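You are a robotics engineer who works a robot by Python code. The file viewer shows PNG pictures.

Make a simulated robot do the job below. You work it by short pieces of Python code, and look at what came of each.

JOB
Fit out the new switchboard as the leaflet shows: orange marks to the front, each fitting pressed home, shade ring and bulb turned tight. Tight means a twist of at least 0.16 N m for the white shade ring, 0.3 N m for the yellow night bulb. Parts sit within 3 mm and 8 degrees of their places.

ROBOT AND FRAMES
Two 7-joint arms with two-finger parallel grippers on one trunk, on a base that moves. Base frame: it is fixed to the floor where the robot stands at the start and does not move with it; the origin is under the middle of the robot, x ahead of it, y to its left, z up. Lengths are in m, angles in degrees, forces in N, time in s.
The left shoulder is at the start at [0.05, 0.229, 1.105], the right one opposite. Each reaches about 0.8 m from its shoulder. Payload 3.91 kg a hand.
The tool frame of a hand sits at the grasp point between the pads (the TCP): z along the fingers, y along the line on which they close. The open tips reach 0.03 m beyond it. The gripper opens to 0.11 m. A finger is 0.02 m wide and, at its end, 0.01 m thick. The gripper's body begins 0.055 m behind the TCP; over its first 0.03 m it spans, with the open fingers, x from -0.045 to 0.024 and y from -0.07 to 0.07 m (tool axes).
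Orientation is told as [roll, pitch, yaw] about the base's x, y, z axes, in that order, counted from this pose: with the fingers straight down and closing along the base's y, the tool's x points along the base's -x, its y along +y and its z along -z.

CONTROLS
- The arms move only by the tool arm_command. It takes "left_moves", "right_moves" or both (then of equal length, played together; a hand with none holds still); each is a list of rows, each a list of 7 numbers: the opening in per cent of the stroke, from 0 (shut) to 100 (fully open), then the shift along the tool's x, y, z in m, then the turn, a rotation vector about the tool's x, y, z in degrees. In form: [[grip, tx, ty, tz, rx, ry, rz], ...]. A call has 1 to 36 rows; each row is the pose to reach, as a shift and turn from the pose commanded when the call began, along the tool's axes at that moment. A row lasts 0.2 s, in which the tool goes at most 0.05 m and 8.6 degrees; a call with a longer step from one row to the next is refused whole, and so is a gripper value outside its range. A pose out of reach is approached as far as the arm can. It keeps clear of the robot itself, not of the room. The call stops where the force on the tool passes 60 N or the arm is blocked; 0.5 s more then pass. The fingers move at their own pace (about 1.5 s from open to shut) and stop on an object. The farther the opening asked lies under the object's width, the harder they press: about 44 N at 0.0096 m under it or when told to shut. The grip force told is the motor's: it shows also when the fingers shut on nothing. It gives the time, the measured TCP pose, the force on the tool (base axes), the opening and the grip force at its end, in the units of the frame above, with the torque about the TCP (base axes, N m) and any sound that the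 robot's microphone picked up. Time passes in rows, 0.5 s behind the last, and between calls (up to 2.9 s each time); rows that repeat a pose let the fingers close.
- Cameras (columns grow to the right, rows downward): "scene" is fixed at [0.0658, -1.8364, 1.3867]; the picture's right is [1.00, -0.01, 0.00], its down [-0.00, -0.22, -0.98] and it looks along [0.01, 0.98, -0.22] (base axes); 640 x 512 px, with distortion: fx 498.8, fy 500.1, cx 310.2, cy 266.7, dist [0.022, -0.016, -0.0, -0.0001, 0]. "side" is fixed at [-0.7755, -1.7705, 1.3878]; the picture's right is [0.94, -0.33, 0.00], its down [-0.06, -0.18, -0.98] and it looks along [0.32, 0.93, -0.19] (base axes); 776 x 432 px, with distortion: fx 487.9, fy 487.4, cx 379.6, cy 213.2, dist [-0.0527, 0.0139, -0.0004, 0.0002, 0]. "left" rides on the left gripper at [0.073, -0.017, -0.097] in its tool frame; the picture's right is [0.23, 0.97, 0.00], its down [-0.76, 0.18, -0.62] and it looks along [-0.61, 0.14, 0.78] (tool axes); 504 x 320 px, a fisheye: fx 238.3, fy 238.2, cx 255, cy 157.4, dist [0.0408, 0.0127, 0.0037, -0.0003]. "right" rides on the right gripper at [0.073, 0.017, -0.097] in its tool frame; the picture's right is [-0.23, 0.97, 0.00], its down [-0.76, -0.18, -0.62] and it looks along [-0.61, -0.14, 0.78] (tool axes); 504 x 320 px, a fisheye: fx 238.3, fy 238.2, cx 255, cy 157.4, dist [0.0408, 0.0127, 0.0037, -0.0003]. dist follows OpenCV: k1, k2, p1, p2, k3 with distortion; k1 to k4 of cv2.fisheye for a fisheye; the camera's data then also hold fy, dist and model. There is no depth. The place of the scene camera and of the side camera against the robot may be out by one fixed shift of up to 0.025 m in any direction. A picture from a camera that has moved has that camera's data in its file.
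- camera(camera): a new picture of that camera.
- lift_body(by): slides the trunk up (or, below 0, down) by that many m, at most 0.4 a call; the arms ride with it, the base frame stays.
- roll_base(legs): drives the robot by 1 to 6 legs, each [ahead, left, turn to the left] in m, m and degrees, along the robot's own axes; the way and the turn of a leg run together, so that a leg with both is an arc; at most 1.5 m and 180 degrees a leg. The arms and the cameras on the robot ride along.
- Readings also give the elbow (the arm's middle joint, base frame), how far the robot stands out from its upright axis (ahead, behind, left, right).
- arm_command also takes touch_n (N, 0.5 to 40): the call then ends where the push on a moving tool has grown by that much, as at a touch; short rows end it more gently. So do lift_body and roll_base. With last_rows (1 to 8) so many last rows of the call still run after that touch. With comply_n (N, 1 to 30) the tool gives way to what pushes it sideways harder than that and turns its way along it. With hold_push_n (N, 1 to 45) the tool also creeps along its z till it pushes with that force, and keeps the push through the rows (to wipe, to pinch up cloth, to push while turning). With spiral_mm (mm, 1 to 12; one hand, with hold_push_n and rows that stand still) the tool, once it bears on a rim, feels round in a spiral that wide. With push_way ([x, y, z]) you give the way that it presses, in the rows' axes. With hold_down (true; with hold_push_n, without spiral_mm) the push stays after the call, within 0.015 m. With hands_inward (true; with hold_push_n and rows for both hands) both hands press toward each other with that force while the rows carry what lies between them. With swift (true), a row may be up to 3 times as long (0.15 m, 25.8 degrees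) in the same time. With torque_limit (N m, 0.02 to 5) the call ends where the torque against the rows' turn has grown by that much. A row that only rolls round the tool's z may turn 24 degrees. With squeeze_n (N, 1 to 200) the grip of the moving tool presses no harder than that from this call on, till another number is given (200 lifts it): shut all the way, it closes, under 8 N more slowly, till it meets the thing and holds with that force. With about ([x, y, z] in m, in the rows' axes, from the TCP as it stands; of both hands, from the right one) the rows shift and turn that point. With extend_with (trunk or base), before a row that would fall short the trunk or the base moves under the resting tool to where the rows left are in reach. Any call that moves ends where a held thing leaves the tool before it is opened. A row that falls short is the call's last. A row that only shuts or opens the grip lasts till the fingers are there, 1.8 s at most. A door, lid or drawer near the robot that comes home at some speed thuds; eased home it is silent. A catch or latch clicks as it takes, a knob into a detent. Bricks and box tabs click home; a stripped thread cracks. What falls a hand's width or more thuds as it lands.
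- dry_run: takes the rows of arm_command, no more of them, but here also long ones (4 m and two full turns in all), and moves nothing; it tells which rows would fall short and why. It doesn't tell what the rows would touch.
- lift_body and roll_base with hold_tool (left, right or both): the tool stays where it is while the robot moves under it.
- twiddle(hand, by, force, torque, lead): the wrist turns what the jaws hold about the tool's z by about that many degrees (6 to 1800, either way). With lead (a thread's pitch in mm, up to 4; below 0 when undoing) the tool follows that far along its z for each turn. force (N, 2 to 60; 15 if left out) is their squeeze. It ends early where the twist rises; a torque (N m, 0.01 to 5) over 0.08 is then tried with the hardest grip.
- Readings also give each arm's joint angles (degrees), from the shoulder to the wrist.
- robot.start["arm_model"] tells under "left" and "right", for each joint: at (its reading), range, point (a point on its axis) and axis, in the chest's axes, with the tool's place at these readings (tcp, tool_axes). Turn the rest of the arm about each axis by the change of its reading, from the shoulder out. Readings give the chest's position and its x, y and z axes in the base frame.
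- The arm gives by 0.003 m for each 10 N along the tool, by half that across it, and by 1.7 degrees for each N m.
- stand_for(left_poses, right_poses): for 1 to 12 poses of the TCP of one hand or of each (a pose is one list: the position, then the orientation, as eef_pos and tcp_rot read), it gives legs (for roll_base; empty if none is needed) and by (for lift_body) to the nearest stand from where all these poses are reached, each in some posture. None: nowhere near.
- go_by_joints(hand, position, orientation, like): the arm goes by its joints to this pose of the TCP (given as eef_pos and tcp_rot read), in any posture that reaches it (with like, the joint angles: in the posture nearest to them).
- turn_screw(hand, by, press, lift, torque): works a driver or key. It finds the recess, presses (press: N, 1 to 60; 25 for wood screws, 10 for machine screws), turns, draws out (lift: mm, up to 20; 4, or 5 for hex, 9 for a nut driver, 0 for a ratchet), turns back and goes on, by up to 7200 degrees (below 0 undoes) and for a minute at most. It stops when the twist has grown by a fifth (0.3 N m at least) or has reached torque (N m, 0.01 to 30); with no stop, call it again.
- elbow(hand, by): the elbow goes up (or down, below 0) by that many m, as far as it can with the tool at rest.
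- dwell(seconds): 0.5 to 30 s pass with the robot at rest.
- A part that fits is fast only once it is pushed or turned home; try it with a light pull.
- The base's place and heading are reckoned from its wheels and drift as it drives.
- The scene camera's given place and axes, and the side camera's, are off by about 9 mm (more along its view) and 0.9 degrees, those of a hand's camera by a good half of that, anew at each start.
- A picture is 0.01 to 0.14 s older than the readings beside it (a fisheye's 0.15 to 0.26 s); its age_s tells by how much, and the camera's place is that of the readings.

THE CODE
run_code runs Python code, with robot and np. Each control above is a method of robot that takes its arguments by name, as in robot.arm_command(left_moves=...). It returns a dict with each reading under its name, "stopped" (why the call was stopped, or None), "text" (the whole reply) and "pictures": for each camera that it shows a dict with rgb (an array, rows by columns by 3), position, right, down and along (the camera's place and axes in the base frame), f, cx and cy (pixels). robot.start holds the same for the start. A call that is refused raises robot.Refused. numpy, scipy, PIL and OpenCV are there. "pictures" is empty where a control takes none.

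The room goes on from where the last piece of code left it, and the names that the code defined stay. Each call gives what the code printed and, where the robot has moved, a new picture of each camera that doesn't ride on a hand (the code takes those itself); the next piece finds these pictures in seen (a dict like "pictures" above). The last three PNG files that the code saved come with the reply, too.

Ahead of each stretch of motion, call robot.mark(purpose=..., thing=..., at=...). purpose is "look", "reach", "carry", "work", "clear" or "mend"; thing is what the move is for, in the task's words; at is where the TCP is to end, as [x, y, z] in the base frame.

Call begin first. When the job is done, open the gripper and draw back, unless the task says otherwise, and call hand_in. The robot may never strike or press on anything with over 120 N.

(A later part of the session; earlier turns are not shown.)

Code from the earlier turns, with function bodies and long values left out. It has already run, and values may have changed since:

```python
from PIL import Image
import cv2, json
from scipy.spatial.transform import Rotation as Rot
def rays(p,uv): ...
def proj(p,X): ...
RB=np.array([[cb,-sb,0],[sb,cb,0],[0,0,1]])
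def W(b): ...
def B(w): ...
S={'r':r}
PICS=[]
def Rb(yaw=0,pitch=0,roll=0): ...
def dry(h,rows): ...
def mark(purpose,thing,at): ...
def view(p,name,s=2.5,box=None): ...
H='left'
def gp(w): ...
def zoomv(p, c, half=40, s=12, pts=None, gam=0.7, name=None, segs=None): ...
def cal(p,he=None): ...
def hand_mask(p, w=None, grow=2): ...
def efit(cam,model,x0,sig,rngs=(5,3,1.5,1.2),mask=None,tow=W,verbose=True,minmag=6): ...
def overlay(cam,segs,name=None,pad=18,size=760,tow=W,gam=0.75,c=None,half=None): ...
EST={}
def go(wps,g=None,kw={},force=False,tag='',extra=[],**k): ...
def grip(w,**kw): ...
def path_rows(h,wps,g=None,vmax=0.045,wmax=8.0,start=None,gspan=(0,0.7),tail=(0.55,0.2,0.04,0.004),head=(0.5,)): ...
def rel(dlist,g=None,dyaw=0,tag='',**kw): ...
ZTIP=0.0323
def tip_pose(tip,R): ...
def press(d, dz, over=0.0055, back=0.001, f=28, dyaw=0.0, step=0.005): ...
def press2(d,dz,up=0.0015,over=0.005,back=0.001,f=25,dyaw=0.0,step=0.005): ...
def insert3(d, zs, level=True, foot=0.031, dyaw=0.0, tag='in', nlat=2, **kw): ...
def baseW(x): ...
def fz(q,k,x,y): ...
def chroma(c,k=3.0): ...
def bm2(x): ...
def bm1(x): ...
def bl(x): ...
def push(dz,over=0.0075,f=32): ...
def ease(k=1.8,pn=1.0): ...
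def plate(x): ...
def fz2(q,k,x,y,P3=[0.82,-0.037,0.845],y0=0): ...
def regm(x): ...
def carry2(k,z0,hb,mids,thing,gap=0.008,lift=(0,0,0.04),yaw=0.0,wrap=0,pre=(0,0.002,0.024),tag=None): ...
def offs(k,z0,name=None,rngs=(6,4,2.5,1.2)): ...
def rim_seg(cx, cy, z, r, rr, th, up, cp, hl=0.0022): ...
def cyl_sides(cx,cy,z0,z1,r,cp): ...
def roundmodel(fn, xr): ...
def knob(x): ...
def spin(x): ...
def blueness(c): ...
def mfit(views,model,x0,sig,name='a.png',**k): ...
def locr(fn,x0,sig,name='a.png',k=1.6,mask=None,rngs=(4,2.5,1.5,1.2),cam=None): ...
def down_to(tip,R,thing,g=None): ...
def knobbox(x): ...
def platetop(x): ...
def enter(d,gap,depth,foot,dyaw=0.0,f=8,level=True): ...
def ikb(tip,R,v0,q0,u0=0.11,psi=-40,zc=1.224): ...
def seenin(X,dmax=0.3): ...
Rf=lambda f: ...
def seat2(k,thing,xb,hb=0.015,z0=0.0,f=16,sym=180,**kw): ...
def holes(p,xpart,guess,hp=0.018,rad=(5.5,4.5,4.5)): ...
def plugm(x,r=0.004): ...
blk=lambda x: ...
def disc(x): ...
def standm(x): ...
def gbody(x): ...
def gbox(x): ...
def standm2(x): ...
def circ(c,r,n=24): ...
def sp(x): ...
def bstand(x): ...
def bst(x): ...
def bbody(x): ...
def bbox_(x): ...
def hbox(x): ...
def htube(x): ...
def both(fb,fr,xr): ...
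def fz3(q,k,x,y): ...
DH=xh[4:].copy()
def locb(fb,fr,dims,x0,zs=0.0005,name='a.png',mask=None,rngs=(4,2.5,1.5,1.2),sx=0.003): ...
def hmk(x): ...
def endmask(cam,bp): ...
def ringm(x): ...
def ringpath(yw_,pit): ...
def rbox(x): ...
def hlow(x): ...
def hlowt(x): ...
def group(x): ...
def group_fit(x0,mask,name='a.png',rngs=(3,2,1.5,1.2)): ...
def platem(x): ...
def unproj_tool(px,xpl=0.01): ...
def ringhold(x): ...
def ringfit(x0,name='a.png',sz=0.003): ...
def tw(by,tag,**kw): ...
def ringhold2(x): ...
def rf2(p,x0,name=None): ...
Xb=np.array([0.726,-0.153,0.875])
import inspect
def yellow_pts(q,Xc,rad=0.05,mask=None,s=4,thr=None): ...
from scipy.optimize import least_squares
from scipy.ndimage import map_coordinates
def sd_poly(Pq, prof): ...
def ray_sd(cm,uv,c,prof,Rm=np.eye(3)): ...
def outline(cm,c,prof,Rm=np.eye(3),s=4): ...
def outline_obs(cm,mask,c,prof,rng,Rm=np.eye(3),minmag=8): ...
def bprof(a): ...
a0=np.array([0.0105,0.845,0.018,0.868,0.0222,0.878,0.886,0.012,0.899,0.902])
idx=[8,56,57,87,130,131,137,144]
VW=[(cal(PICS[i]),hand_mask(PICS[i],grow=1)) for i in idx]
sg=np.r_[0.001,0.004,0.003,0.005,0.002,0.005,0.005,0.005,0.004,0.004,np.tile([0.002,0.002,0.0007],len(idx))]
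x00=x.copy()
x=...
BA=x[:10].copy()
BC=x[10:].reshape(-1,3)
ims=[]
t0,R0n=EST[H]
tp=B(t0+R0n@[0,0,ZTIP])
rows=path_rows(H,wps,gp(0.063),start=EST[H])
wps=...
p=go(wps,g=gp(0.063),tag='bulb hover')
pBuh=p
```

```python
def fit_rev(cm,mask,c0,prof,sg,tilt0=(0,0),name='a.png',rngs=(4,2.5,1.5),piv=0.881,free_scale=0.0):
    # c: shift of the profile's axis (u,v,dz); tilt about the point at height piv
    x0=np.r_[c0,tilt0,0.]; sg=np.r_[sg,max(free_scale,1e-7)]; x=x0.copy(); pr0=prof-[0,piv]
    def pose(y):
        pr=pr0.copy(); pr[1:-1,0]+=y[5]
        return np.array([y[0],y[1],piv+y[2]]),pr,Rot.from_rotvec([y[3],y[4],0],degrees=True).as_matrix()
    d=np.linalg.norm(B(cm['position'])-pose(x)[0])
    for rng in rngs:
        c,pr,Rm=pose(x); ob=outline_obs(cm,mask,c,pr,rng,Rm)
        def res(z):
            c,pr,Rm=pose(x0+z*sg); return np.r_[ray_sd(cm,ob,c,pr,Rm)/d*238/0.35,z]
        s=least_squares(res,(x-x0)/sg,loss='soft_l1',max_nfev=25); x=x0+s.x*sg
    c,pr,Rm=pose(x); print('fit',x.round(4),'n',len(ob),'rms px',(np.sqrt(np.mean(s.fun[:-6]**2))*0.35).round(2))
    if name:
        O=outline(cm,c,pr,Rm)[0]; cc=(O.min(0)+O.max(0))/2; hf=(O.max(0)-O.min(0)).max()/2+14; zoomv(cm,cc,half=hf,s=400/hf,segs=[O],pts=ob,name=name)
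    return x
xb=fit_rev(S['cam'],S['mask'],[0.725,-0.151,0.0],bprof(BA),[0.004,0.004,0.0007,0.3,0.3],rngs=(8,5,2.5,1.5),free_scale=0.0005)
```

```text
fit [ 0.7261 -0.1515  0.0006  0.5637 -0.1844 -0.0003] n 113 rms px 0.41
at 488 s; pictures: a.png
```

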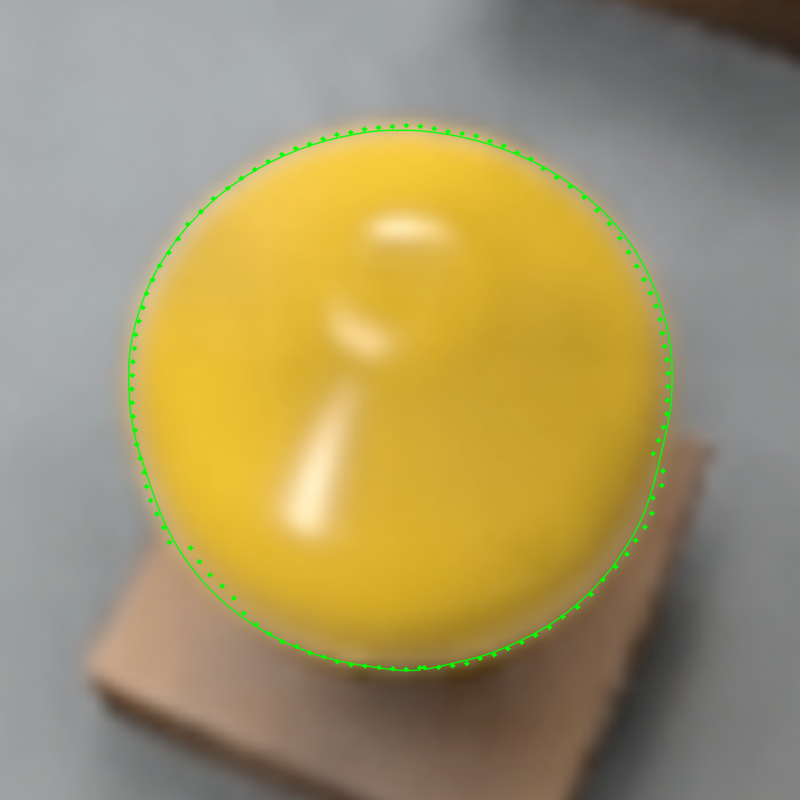

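```python
wps=[tip_pose([0.7259,-0.1513,0.895],Rb(100)),tip_pose([0.7261,-0.1515,0.867],Rb(100))]
mark('reach','yellow night bulb',wps[-1][0])
p=go(wps,g=gp(0.054),tag='bulb low',vmax=0.02,tail=(0.55,0.2,0.04)); pBul=p
view(p,'b.png',2)
xb2=fit_rev(S['cam'],S['mask'],[0.7261,-0.1515,0.0],bprof(BA),[0.003,0.003,0.0007,0.3,0.3],rngs=(6,4,2.5,1.5),free_scale=0.0005)
t,R=EST[H]; print('band centre in tool',(R.T@(W([xb2[0],xb2[1],0.881+xb2[2]])-t)*1000).round(2))
```

```text
t=490.0 uvz [ 0.7254 -0.1529  0.8998] rpy [-0.  -0.2 99.8] F [0.7 0.1 0.4] T [ 0.01 -0.   -0.01] w 0.0541 g 0.1 q [68, 84, -90, 93, -94, 68, -30] zc 1.2216 ('err', [-0.7, -1.4, 0.5])
   >> left joints allow a turn about the tool's z of: [140.0, -200.0]
fit [ 0.7247 -0.1522  0.0001  6.8876  2.7088 -0.0003] n 126 rms px 0.31
band centre in tool [-0.71  0.6  18.62]
at 490 s; pictures: scene, side, b.png, a.png
```

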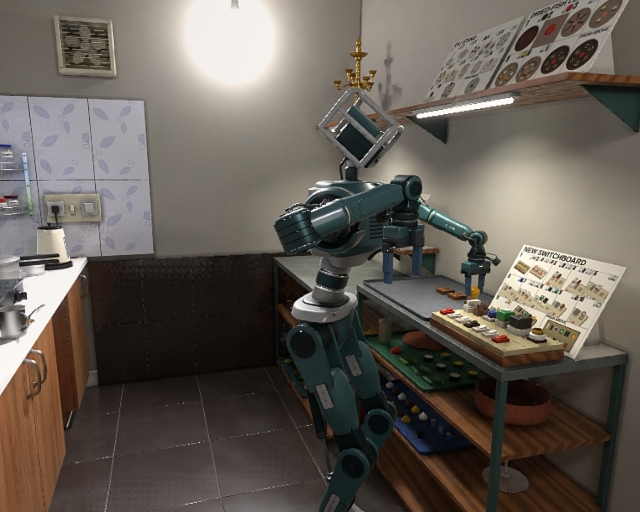

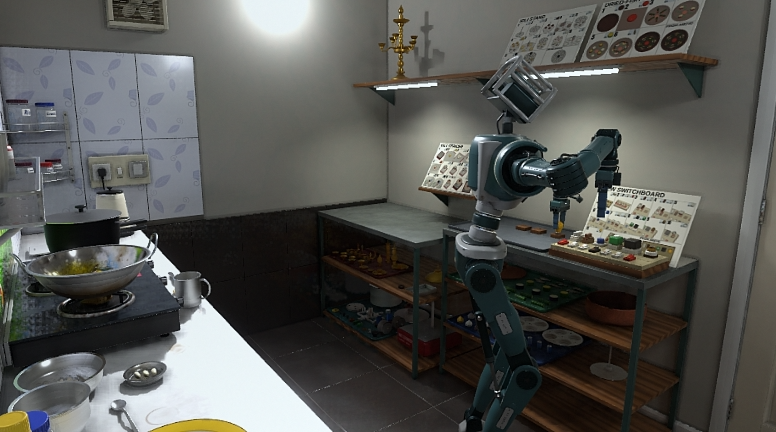

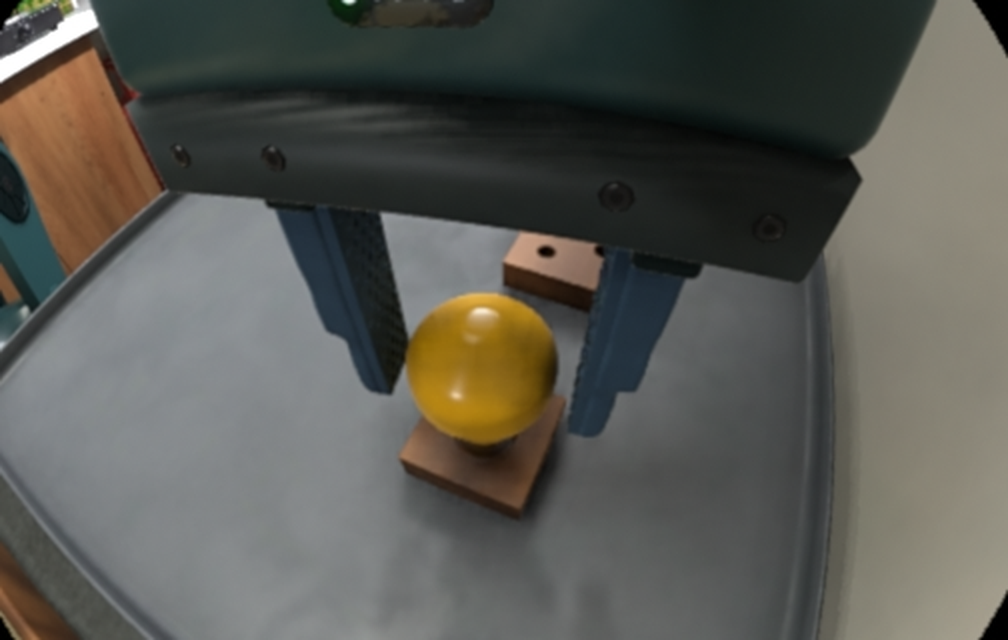

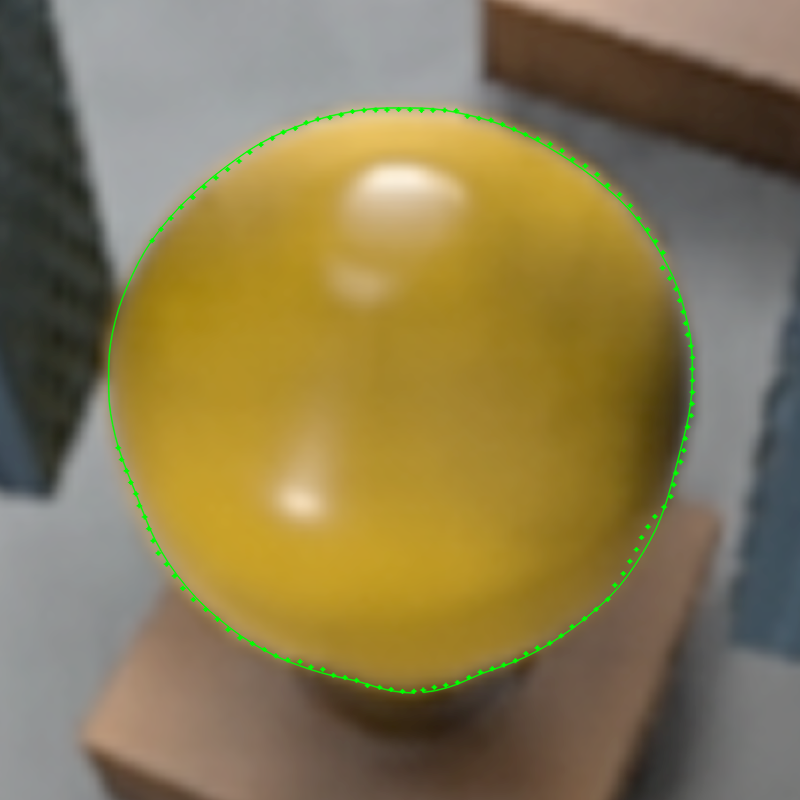

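```python
globe=bprof(BA)[3:].copy(); globe=np.r_[[[1e-5,globe[0,1]-1e-4]],globe]
xb2=fit_rev(S['cam'],S['mask'],[0.7255,-0.152,0.0],globe,[0.003,0.003,0.001,1e-4,1e-4],rngs=(4,2.5,1.5),free_scale=0.0005)
t,R=EST[H]; print('band centre in tool',(R.T@(W([xb2[0],xb2[1],0.881+xb2[2]])-t)*1000).round(2))
xb1=fit_rev(cal(pBuh),hand_mask(pBuh),[0.7255,-0.152,0.0],globe,[0.003,0.003,0.001,1e-4,1e-4],rngs=(4,2.5,1.5),free_scale=0.0005,name=None)
# the stand, for the base's place
def standm(x): return [(x[0],x[1],x[2]-0.016,x[2],x[4],x[4],x[3],0,'a'),(x[0],x[1],x[2],x[2]+0.06,0.036,0.036,x[3],0,'x')]
zoomv(p,(504-242,320-215),half=55,s=8,gam=0.55,name='b.png');
```

```text
fit [ 0.7264 -0.1557  0.006   0.      0.     -0.0014] n 125 rms px 0.4
band centre in tool [ 2.97 -0.49 12.75]
fit [ 0.7262 -0.1517  0.0011 -0.     -0.     -0.0003] n 113 rms px 0.43
at 490 s; pictures: a.png, b.png
```

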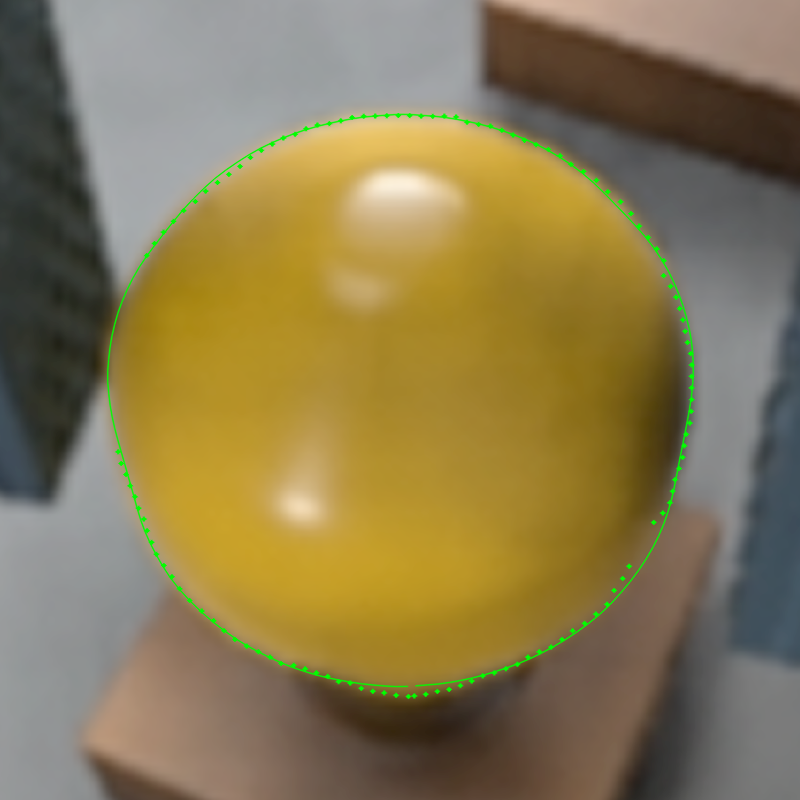

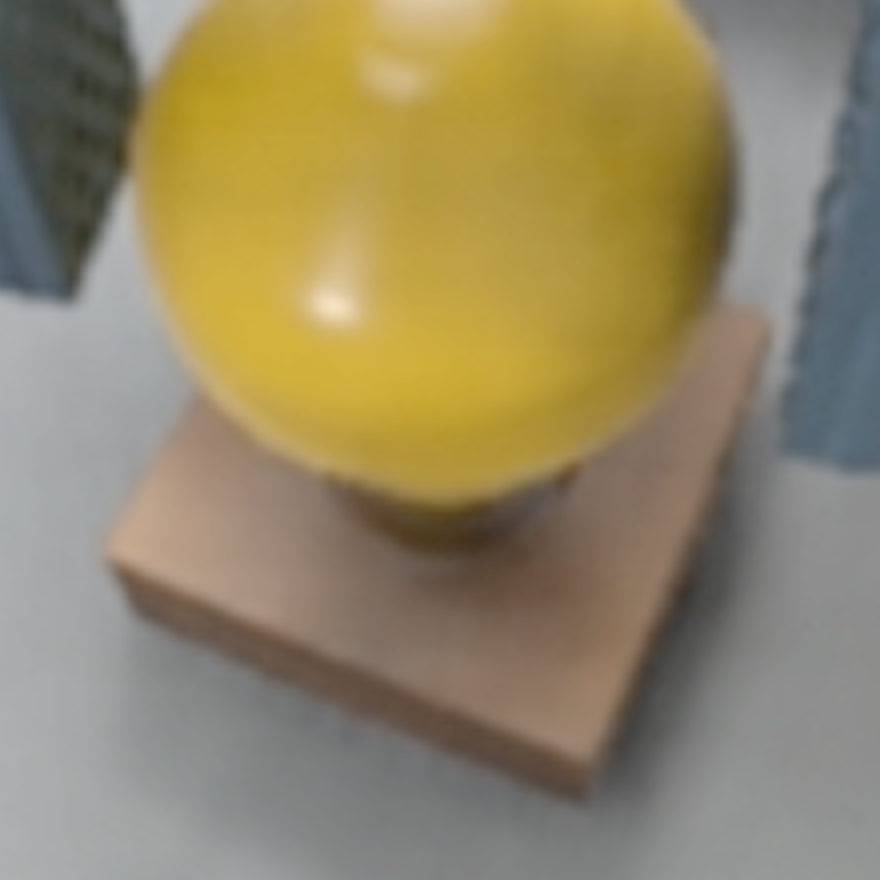

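```python
def rob(e): return np.sign(e)*np.sqrt(2*(np.sqrt(1+e*e)-1))
def bprof2(a,zlow=0.8395):
    rb,zb,rn,r1,z1,R_,z2,z3,r4,z4,r5,z5,r15,z15=a
    return np.array([[1e-5,zlow-1e-4],[rb,zlow],[rb,zb],[rn,zb+1e-4],[r1,z1],[r15,z15],[R_,z2],[R_,z3],[r4,z4],[r5,z5],[1e-5,z5+2e-4]])
a0=np.array([0.011,0.8455,0.0105,0.0135,0.860,0.0219,0.877,0.886,0.019,0.892,0.005,0.9025,0.020,0.8725]); na=len(a0)
sa=np.array([0.0006,0.002,0.001,0.002,0.004,0.0006,0.003,0.003,0.002,0.003,0.003,0.002,0.002,0.003])
VW2=VW+[(cal(pBuh),hand_mask(pBuh,grow=1)),(cal(pBul),hand_mask(pBul,grow=1))]
c0=np.r_[BC*[1,1,0],[[0.7261,-0.1515,0],[0.7255,-0.152,0]]]
x00=np.r_[a0,c0.ravel()]; sg=np.r_[sa,np.tile([0.002,0.002,0.0005],len(VW2))]; x=x00.copy()
for rng in (2.5,2,1.5):
    OB=[outline_obs(v[0],v[1],x[na+3*j:na+3+3*j],bprof2(x[:na]),rng) for j,v in enumerate(VW2)]
    def res(z):
        y=x00+z*sg; pr=bprof2(y[:na]); o=[]
        for j,v in enumerate(VW2):
            d=np.linalg.norm(B(v[0]['position'])-Xb); o.append(rob(ray_sd(v[0],OB[j],y[na+3*j:na+3+3*j],pr)/d*238/0.35)*0.5)
        return np.r_[np.concatenate(o),z]
    s=least_squares(res,(x-x00)/sg,max_nfev=10); x=x00+s.x*sg
    print(x[:na].round(4),np.sqrt(np.mean(s.fun**2)))
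BA2=x[:na].copy(); BC2=x[na:].reshape(-1,3); print(BC2.round(4))
t,R=EST[H]; print('band centre in tool',(R.T@(W(BC2[-1]+[0,0,0.881])-t)*1000).round(2))
ims=[]
for j in (0,2,3,4,6,7,8,9):
    cm=VW2[j][0]; c=proj(cm,W([[0.726,-0.153,0.872]]))[0]; d=np.linalg.norm(B(cm['position'])-Xb); hf=0.045/d*238
    ims.append(cv2.resize(zoomv(cm,c,half=hf,s=200/hf,segs=[outline(cm,BC2[j],bprof2(BA2))[0]])[0],(400,400)))
Image.fromarray(np.vstack([np.hstack(ims[k:k+4]) for k in (0,4)])).save('a.png')
```

```text
[0.0113 0.8452 0.0097 0.0138 0.8605 0.0218 0.8768 0.8867 0.0196 0.8922 0.0053 0.9019 0.0201 0.8728] 0.4665475866465916
[0.0115 0.8449 0.0103 0.0133 0.8597 0.0218 0.8765 0.8866 0.0197 0.8919 0.0065 0.9016 0.0202 0.8729] 0.4443797094988402
[0.0116 0.8447 0.0098 0.0137 0.8603 0.0218 0.8764 0.8866 0.0197 0.8919 0.0063 0.9017 0.0203 0.873 ] 0.41574553045777235
[[ 0.7235 -0.1509  0.0004]
 [ 0.723  -0.1521 -0.    ]
 [ 0.724  -0.1526  0.0002]
 [ 0.7252 -0.152  -0.0002]
 [ 0.726  -0.1553 -0.0002]
 [ 0.7246 -0.1583 -0.0003]
 [ 0.7263 -0.1556 -0.0002]
 [ 0.7246 -0.1582 -0.0005]
 [ 0.7261 -0.1515 -0.0003]
 [ 0.7248 -0.1523 -0.0005]]
band centre in tool [-0.64  0.54 19.21]
at 490 s; pictures: a.png
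```

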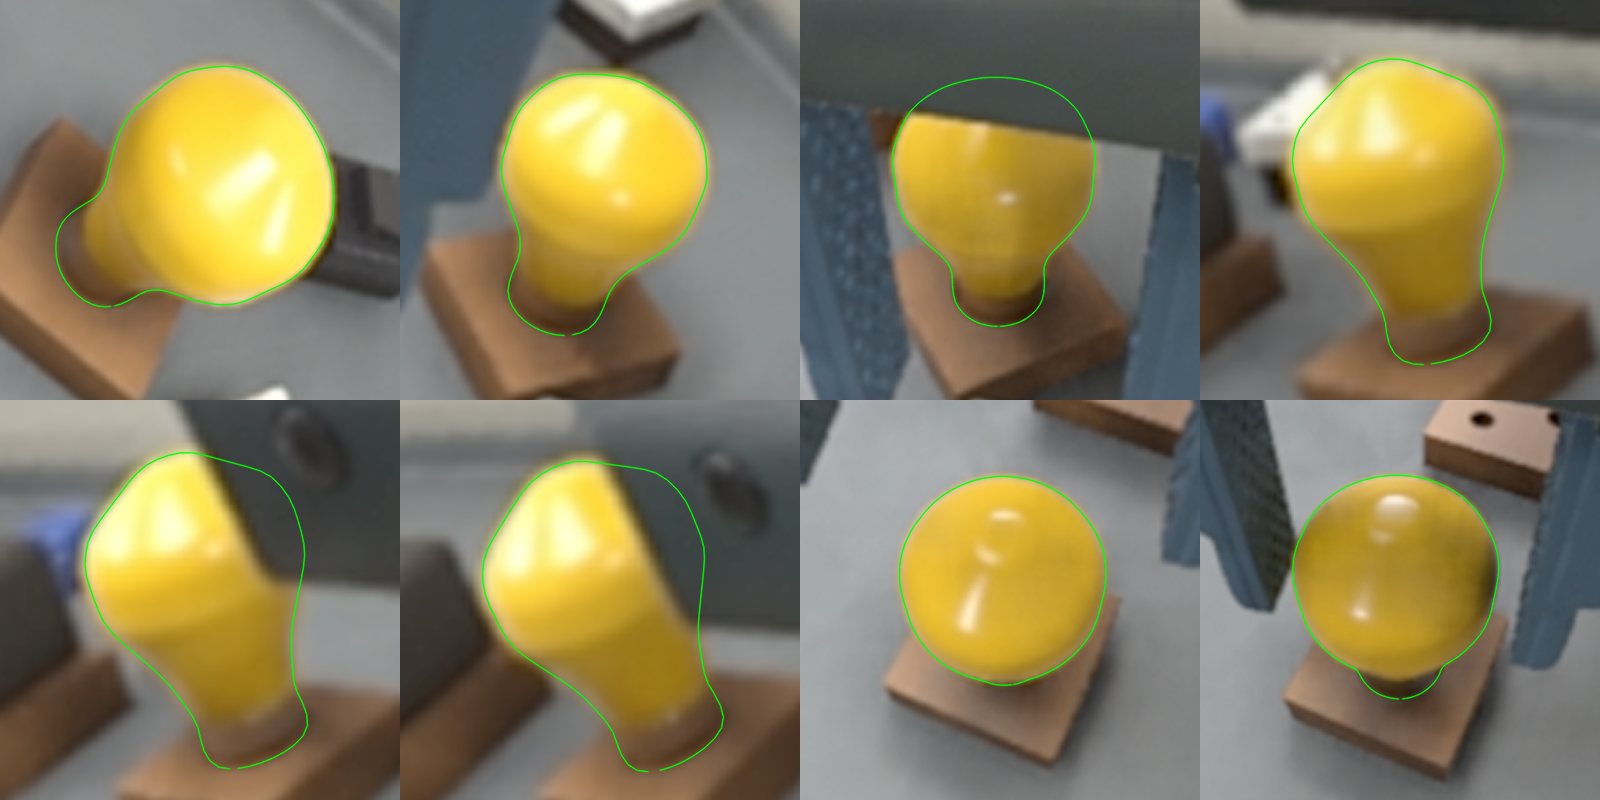

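```python
mark('reach','yellow night bulb',EST[H][0])
p=grip(0.0,squeeze_n=22); pBug=p
def fit_rev(cm,mask,c0,prof,sg,tilt0=(0,0),name='a.png',rngs=(3,2,1.5),piv=0.881):
    x0=np.r_[c0,tilt0]; sg=np.array(sg,float); x=x0.copy(); pr=prof-[0,piv]
    def pose(y): return np.array([y[0],y[1],piv+y[2]]),Rot.from_rotvec([y[3],y[4],0],degrees=True).as_matrix()
    d=np.linalg.norm(B(cm['position'])-pose(x)[0])
    for rng in rngs:
        c,Rm=pose(x); ob=outline_obs(cm,mask,c,pr,rng,Rm)
        def res(z):
            c,Rm=pose(x0+z*sg); return np.r_[rob(ray_sd(cm,ob,c,pr,Rm)/d*238/0.35)*0.5,z]
        s=least_squares(res,(x-x0)/sg,max_nfev=25); x=x0+s.x*sg
    c,Rm=pose(x); print('fit',x.round(4),'n',len(ob),'rms px',(np.sqrt(np.mean((ray_sd(cm,ob,c,pr,Rm)/d*238)**2))).round(2))
    if name:
        O=outline(cm,c,pr,Rm)[0]; cc=(O.min(0)+O.max(0))/2; hf=(O.max(0)-O.min(0)).max()/2+14; zoomv(cm,cc,half=hf,s=400/hf,segs=[O],pts=ob,name=name,gam=0.6)
    return x
xb3=fit_rev(S['cam'],S['mask'],BC2[-1],bprof2(BA2),[0.002,0.002,0.0005,1,1])
t,R=EST[H]; print('band centre in tool',(R.T@(W([xb3[0],xb3[1],0.881+xb3[2]])-t)*1000).round(2))
```

```text
t=491.0 uvz [ 0.7255 -0.1528  0.8999] rpy [-0.1 -0.2 99.8] F [0.1 0.3 0.3] T [ 0.02 -0.01  0.02] w 0.0433 g 20.9 q [68, 84, -90, 93, -94, 68, -30] zc 1.2216 
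   >> left joints allow a turn about the tool's z of: [140.0, -200.0]
fit [ 0.7255 -0.1522 -0.0004 -0.1238  0.9945] n 89 rms px 0.39
band centre in tool [-0.52 -0.1  19.24]
at 491 s; pictures: scene, side, a.png
```

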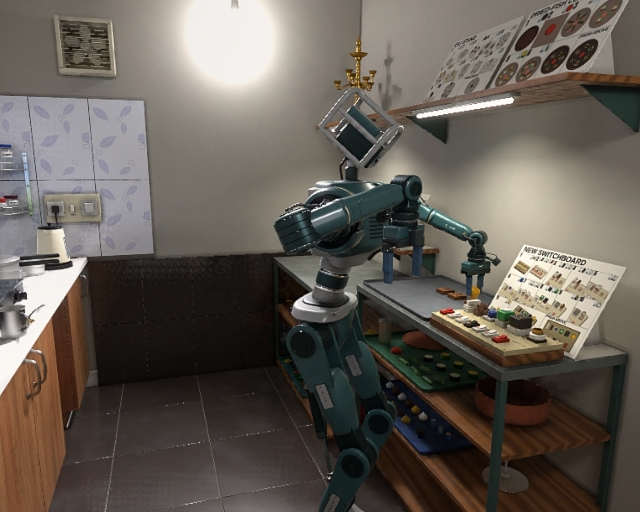

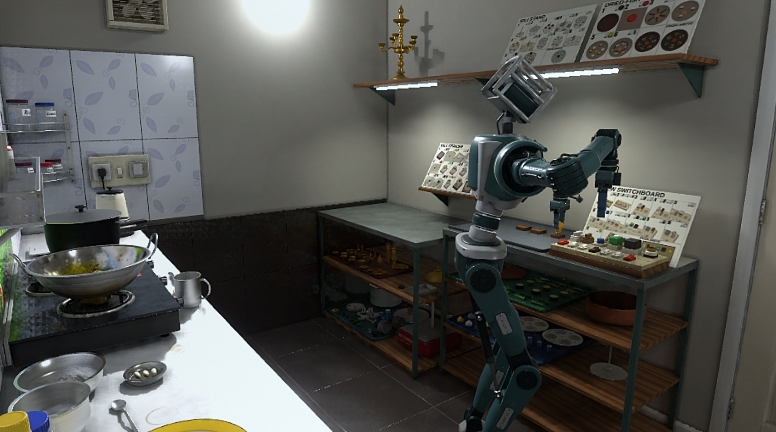

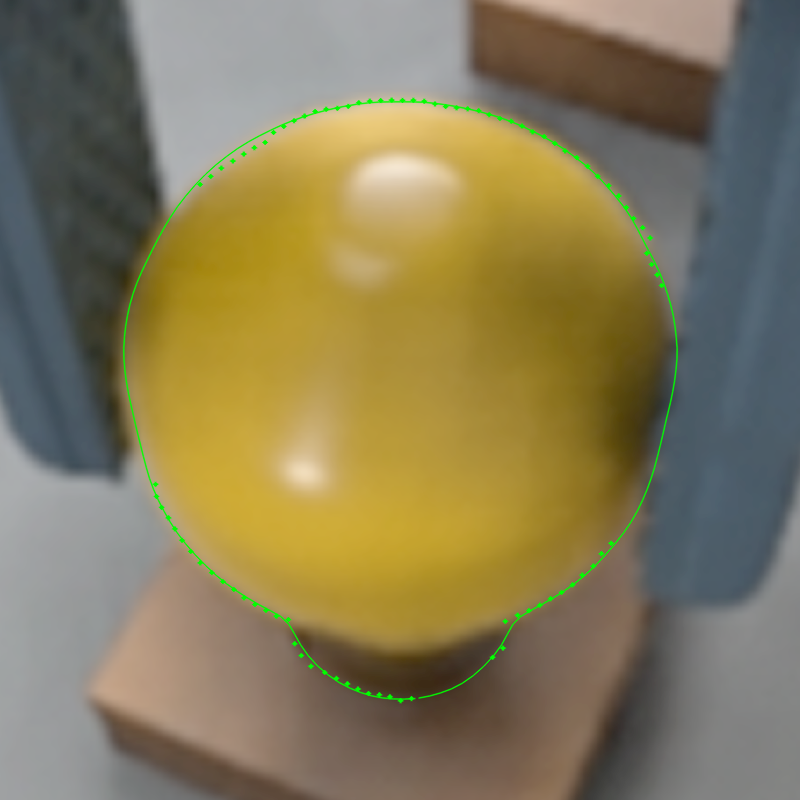

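```python
t0,R0n=EST[H]; tp=B(t0+R0n@[0,0,ZTIP]); print(tp)
wps=[tip_pose([tp[0],tp[1],0.905],Rb(99.8)),tip_pose([tp[0]-0.008,tp[1]-0.006,0.945],Rb(99.8)),tip_pose([0.675,-0.24,0.99],Rb(98)),tip_pose([0.615,-0.48,0.998],Rb(93)),tip_pose([0.595,-0.635,0.99],Rb(90)),tip_pose([0.5932,-0.6513,0.955],Rb(90))]
rows=path_rows(H,wps,0.0,start=EST[H],vmax=0.04,head=(0.15,0.3,0.6),tail=(0.7,0.45,0.2,0.04,0.004))
for r_ in rows: print((B(t0+R0n@np.array(r_[1:4]))-[0,0,ZTIP]).round(4))
mark('carry','yellow night bulb',wps[-1][0])
p=go(wps,g=0.0,tag='bulb over',vmax=0.04,head=(0.15,0.3,0.6),tail=(0.7,0.45,0.2,0.04,0.004)); pBuo=p
view(p,'b.png',2); zoomv(p,(504-242,320-205),half=62,s=7,gam=0.6,name='a.png');
```

```text
[ 0.7255 -0.1527  0.8676]
[ 0.7255 -0.1528  0.8733]
[ 0.7255 -0.1527  0.8848]
[ 0.7254 -0.1527  0.9077]
[ 0.7177 -0.1585  0.9444]
[ 0.7021 -0.1819  0.9694]
[ 0.6862 -0.2133  0.9842]
[ 0.6721 -0.2481  0.9906]
[ 0.66   -0.2843  0.993 ]
[ 0.6494 -0.321   0.9948]
[ 0.6398 -0.358   0.9962]
[ 0.6312 -0.3952  0.9971]
[ 0.6235 -0.4326  0.9977]
[ 0.6167 -0.4702  0.998 ]
[ 0.6107 -0.508   0.9978]
[ 0.6055 -0.5459  0.997 ]
[ 0.6009 -0.5838  0.9954]
[ 0.5965 -0.6216  0.9922]
[ 0.5941 -0.643   0.9802]
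[ 0.5935 -0.6487  0.964 ]
[ 0.5932 -0.6508  0.9566]
[ 0.5932 -0.6513  0.9551]
[ 0.5932 -0.6513  0.955 ]
t=495.8 uvz [ 0.5951 -0.6514  0.9855] rpy [ 0.2  0.1 90.1] F [-0.4  0.2  0. ] T [0.05 0.03 0.04] w 0.0433 g 20.5 q [84, 4, -88, 45, -95, 87, -8] zc 1.2211 ('err', [1.9, -0.1, -1.8])
   >> left joints allow a turn about the tool's z of: [160.0, -180.0]
at 496 s; pictures: scene, side, b.png, a.png
```

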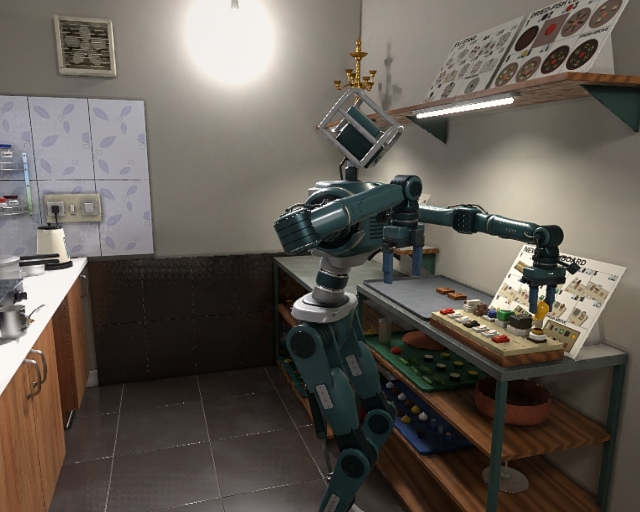

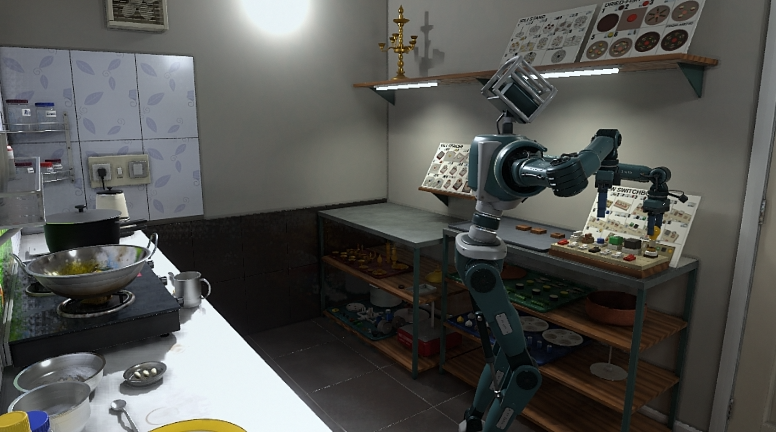

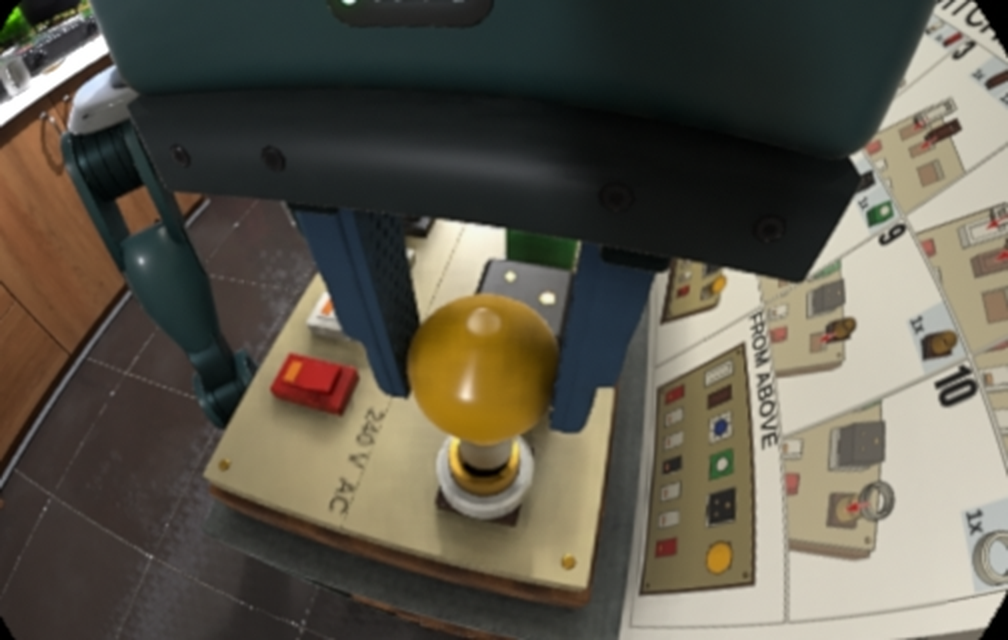

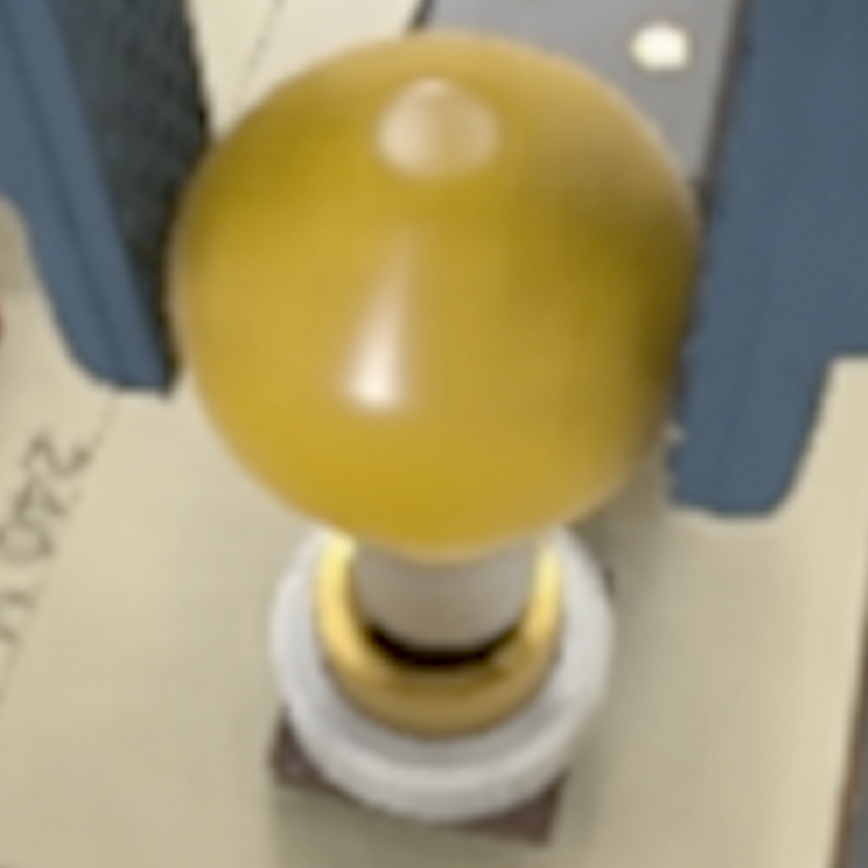

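```python
t,R=EST[H]; zb_=B(t+R@[0,0,0.0192])[2]-0.881
gl=bprof2(BA2)[4:].copy(); gl=np.r_[[[1e-5,gl[0,1]-1e-4]],gl]
xg_=fit_rev(S['cam'],S['mask'],[B(t)[0],B(t)[1],zb_],gl,[0.002,0.002,0.0003,1e-4,1e-4],name=None)
print('band centre in tool',(R.T@(W([xg_[0],xg_[1],0.881+xg_[2]])-t)*1000).round(2))
def revmask(cm,c,prof,grow=1):
    O=outline(cm,c,prof)[0]; m=np.zeros((320,504),np.uint8); cv2.fillPoly(m,[(O*16).round().astype(np.int32)],1,shift=4)
    return cv2.dilate(m,np.ones((2*grow+1,2*grow+1),np.uint8))>0
GM=revmask(S['cam'],np.array([xg_[0],xg_[1],xg_[2]]),gl,2)
FM=revmask(S['cam'],np.array([xg_[0],xg_[1],xg_[2]]),bprof2(BA2,0.822),1)
def hold3(x):
    cx,cy,z,yaw=x; L,hp,l,ro_,ri,ht=DH
    return [('rim',cx,cy,z+0.009,0.0203,0.001,-1,'n'),('rim',cx,cy,z+0.023,0.015,0.0,-1,'n'),('side',cx,cy,z+0.010,z+0.022,0.0203),('rim',cx,cy,z+0.023,0.0203,0.0015,1,'s'),('rim',cx,cy,z+hp+ht,ri,0.0,1,'n'),('rim',cx,cy,z+hp+ht,ro_,0.0008,1,'s')]
def plate3(x): return platem(np.r_[x,0,0,0.009])
cam=S['cam']; cp=B(cam['position']); x0=np.array([0.5935,-0.6513,0.8675,-0.6]); mm=both(plate3,hold3,x0)
xh=efit(cam,lambda x:mm(x,cp),x0,[0.003,0.003,0.0006,0.5],mask=S['mask']|GM,rngs=(4,3,2,1.5,1.2))
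def basem(x):
    cx,cy,z,rb=x
    return [('rim',cx,cy,z,rb,0.0008,-1,'n'),('side',cx,cy,z+0.001,z+0.02,rb)]
x0=np.array([xg_[0],xg_[1],0.825+xg_[2],0.0105]); mb=roundmodel(basem,x0)
xs=efit(cam,lambda x:mb(x,cp),x0,[0.001,0.0003,0.004,0.001],mask=S['mask']|GM,rngs=(3,2,1.5,1.2))
overlay(cam,mm(xh,cp)+mb(xs,cp),'a.png',pad=8,size=900,gam=0.7)
print('base - holder (mm)',((xs[:3]-xh[:3])*1000).round(2),'band - holder',((np.array([xg_[0],xg_[1],0.881+xg_[2]])-xh[:3])*1000).round(2))
xgf=group_fit([0.5935,-0.6513,0.8675,-0.36],S['mask']|FM,name=None)
zoomv(p,(504-243,320-235),half=30,s=15,gam=0.6,name='b.png');
```

```text
fit [ 0.5953 -0.651   0.0852 -0.     -0.    ] n 83 rms px 0.49
band centre in tool [-0.49 -0.29 19.33]
fit [ 0.5933 -0.6519  0.8686 -0.5837] n 119 rms 0.36 per edge 
fit [ 0.5945 -0.651   0.9116  0.0105] n 28 rms 0.33 per edge 
base - holder (mm) [ 1.22  0.87 43.02] band - holder [ 2.03  0.87 97.6 ]
fit [ 0.593  -0.6509  0.8662 -0.3813] n 112 rms 0.52 per edge
at 496 s; pictures: a.png, b.png
```

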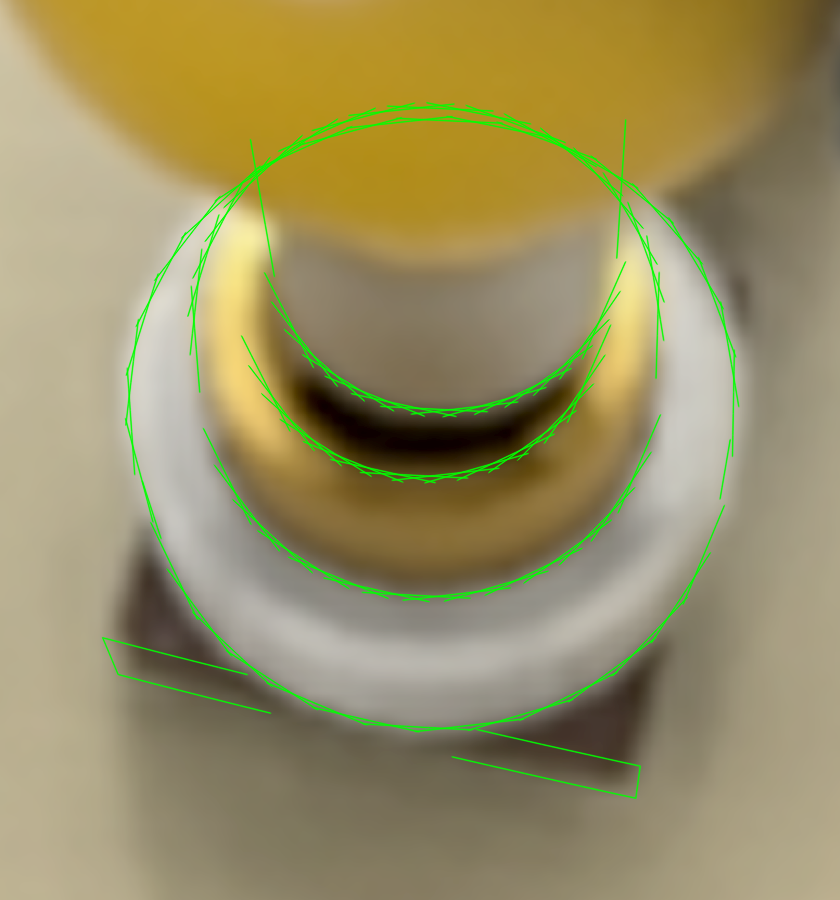

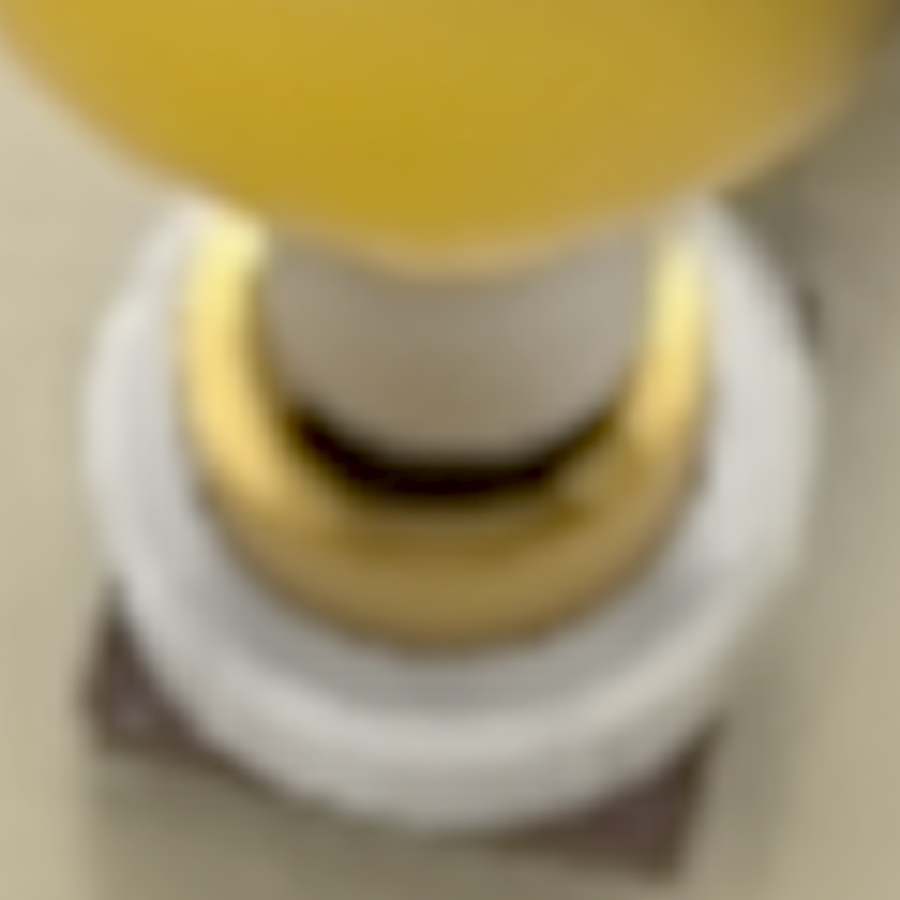

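```python
d=np.array([-0.0015,-0.0005,0])
mark('carry','yellow night bulb',EST[H][0]+W(d+[0,0,-0.024]))
p=rel([d*0.6+[0,0,-0.002],d*0.95+[0,0,-0.0045],d+[0,0,-0.0055]],tag='bulb over2')
def bulbfit(name='a.png'):
    t,R=EST[H]; zb_=B(t+R@[0,0,0.0192])[2]-0.881
    xg_=fit_rev(S['cam'],S['mask'],[B(t)[0],B(t)[1],zb_],gl,[0.002,0.002,0.0003,1e-4,1e-4],name=None)
    print('band centre in tool',(R.T@(W([xg_[0],xg_[1],0.881+xg_[2]])-t)*1000).round(2))
    GM=revmask(S['cam'],np.array([xg_[0],xg_[1],xg_[2]]),gl,2)
    cam=S['cam']; cp=B(cam['position']); x0=np.array([B(t)[0],B(t)[1],0.8677,-0.6]); mm=both(plate3,hold3,x0)
    xh=efit(cam,lambda x:mm(x,cp),x0,[0.003,0.003,0.0003,0.5],mask=S['mask']|GM,rngs=(4,3,2,1.5,1.2))
    x0=np.array([xg_[0],xg_[1],0.8264+xg_[2],0.0105]); mb=roundmodel(basem,x0)
    xs=efit(cam,lambda x:mb(x,cp),x0,[0.001,0.001,0.0002,0.0002],mask=S['mask']|GM,rngs=(2,1.5,1.2))
    overlay(cam,mm(xh,cp)+mb(xs,cp),name,pad=8,size=800,gam=0.7)
    print('base - holder (mm)',((xs[:3]-xh[:3])*1000).round(2),'band - holder',((np.array([xg_[0],xg_[1],0.881+xg_[2]])-xh[:3])*1000).round(2)); print('holder in tool',(R.T@(W(xh[:3]+[0,0,0.03])-t)*1000).round(2))
    return xg_,xh,xs
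o=bulbfit(); zoomv(p,(504-243,320-235),half=30,s=13,gam=0.6,name='b.png');
```

```text
t=496.5 uvz [ 0.5924 -0.652   0.9823] rpy [ 0.2  0.  90. ] F [-0.1 -0.6 -0.6] T [ 0.05 -0.01  0.  ] w 0.0433 g 20.5 q [84, 3, -88, 46, -96, 87, -8] zc 1.2211 
   >> left joints allow a turn about the tool's z of: [160.0, -180.0]
fit [ 0.5927 -0.6516  0.0822 -0.     -0.    ] n 90 rms px 0.46
band centre in tool [-0.38 -0.42 19.17]
fit [ 0.5918 -0.6514  0.8679 -0.5118] n 115 rms 0.46 per edge 
fit [ 0.592  -0.6508  0.9086  0.0111] n 24 rms 0.61 per edge 
base - holder (mm) [ 0.23  0.66 40.72] band - holder [ 0.91 -0.19 95.29]
holder in tool [-0.62  0.25 84.46]
at 497 s; pictures: scene, side, a.png, b.png
```

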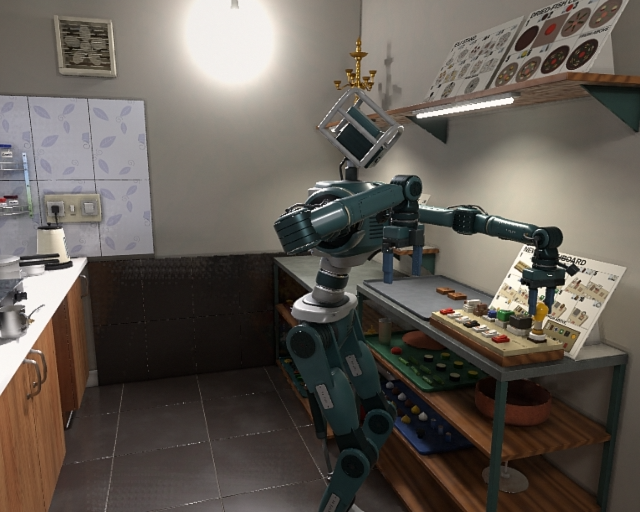

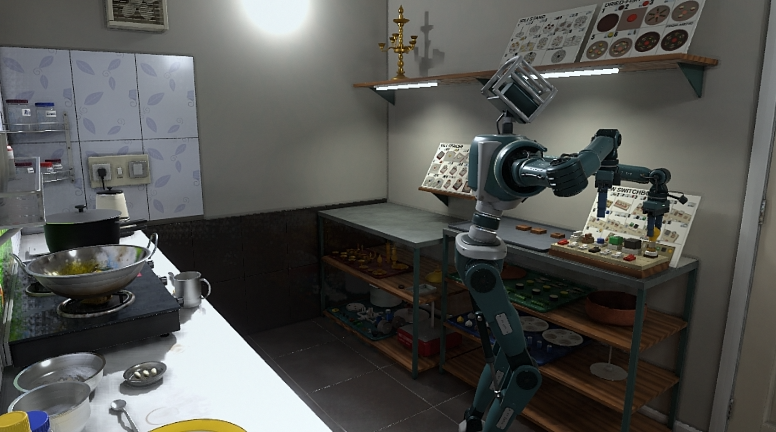

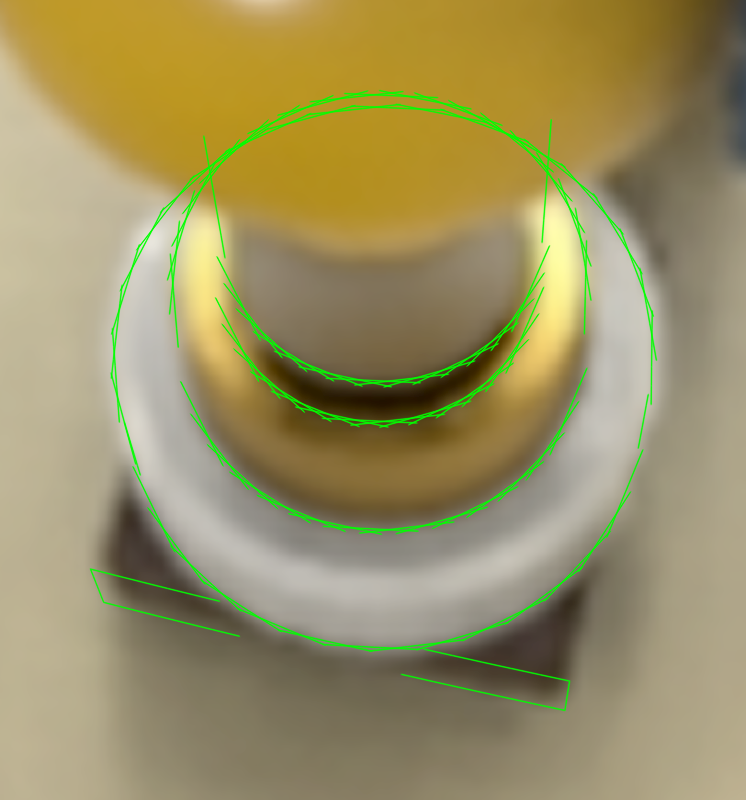

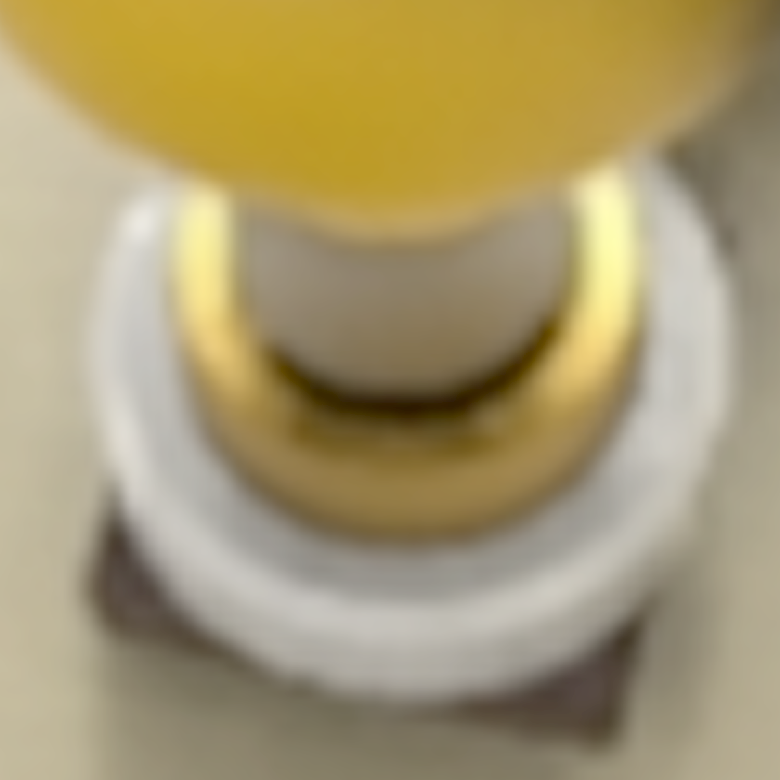

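```python
z0_=B(EST[H][0])[2]
dl=[[-0.0002*min(1,k/2),-0.0002*min(1,k/2),-0.002*k] for k in range(1,16)]
p=rel(dl,tag='bulb in',touch_n=5); pBui=p
print('went down',(z0_-B(EST[H][0])[2])*1000)
zoomv(p,(504-243,320-205),half=62,s=7,gam=0.6,name='a.png');
```

```text
t=499.9 uvz [ 0.5939 -0.6524  0.956 ] rpy [ 0.1  0.  90.1] F [1.  0.8 0.6] T [ 0.02 -0.09  0.  ] w 0.0433 g 20.9 q [82, 3, -89, 44, -96, 85, -9] zc 1.2211 
   >> left joints allow a turn about the tool's z of: [160.0, -180.0]
   >> stopped in row 14 (left hand): the force on the tool changed by as much as was asked; the commanded pose now lies on the row's line, as far along as the tool got
went down 26.377346616579757
at 500 s; pictures: scene, side, a.png
```

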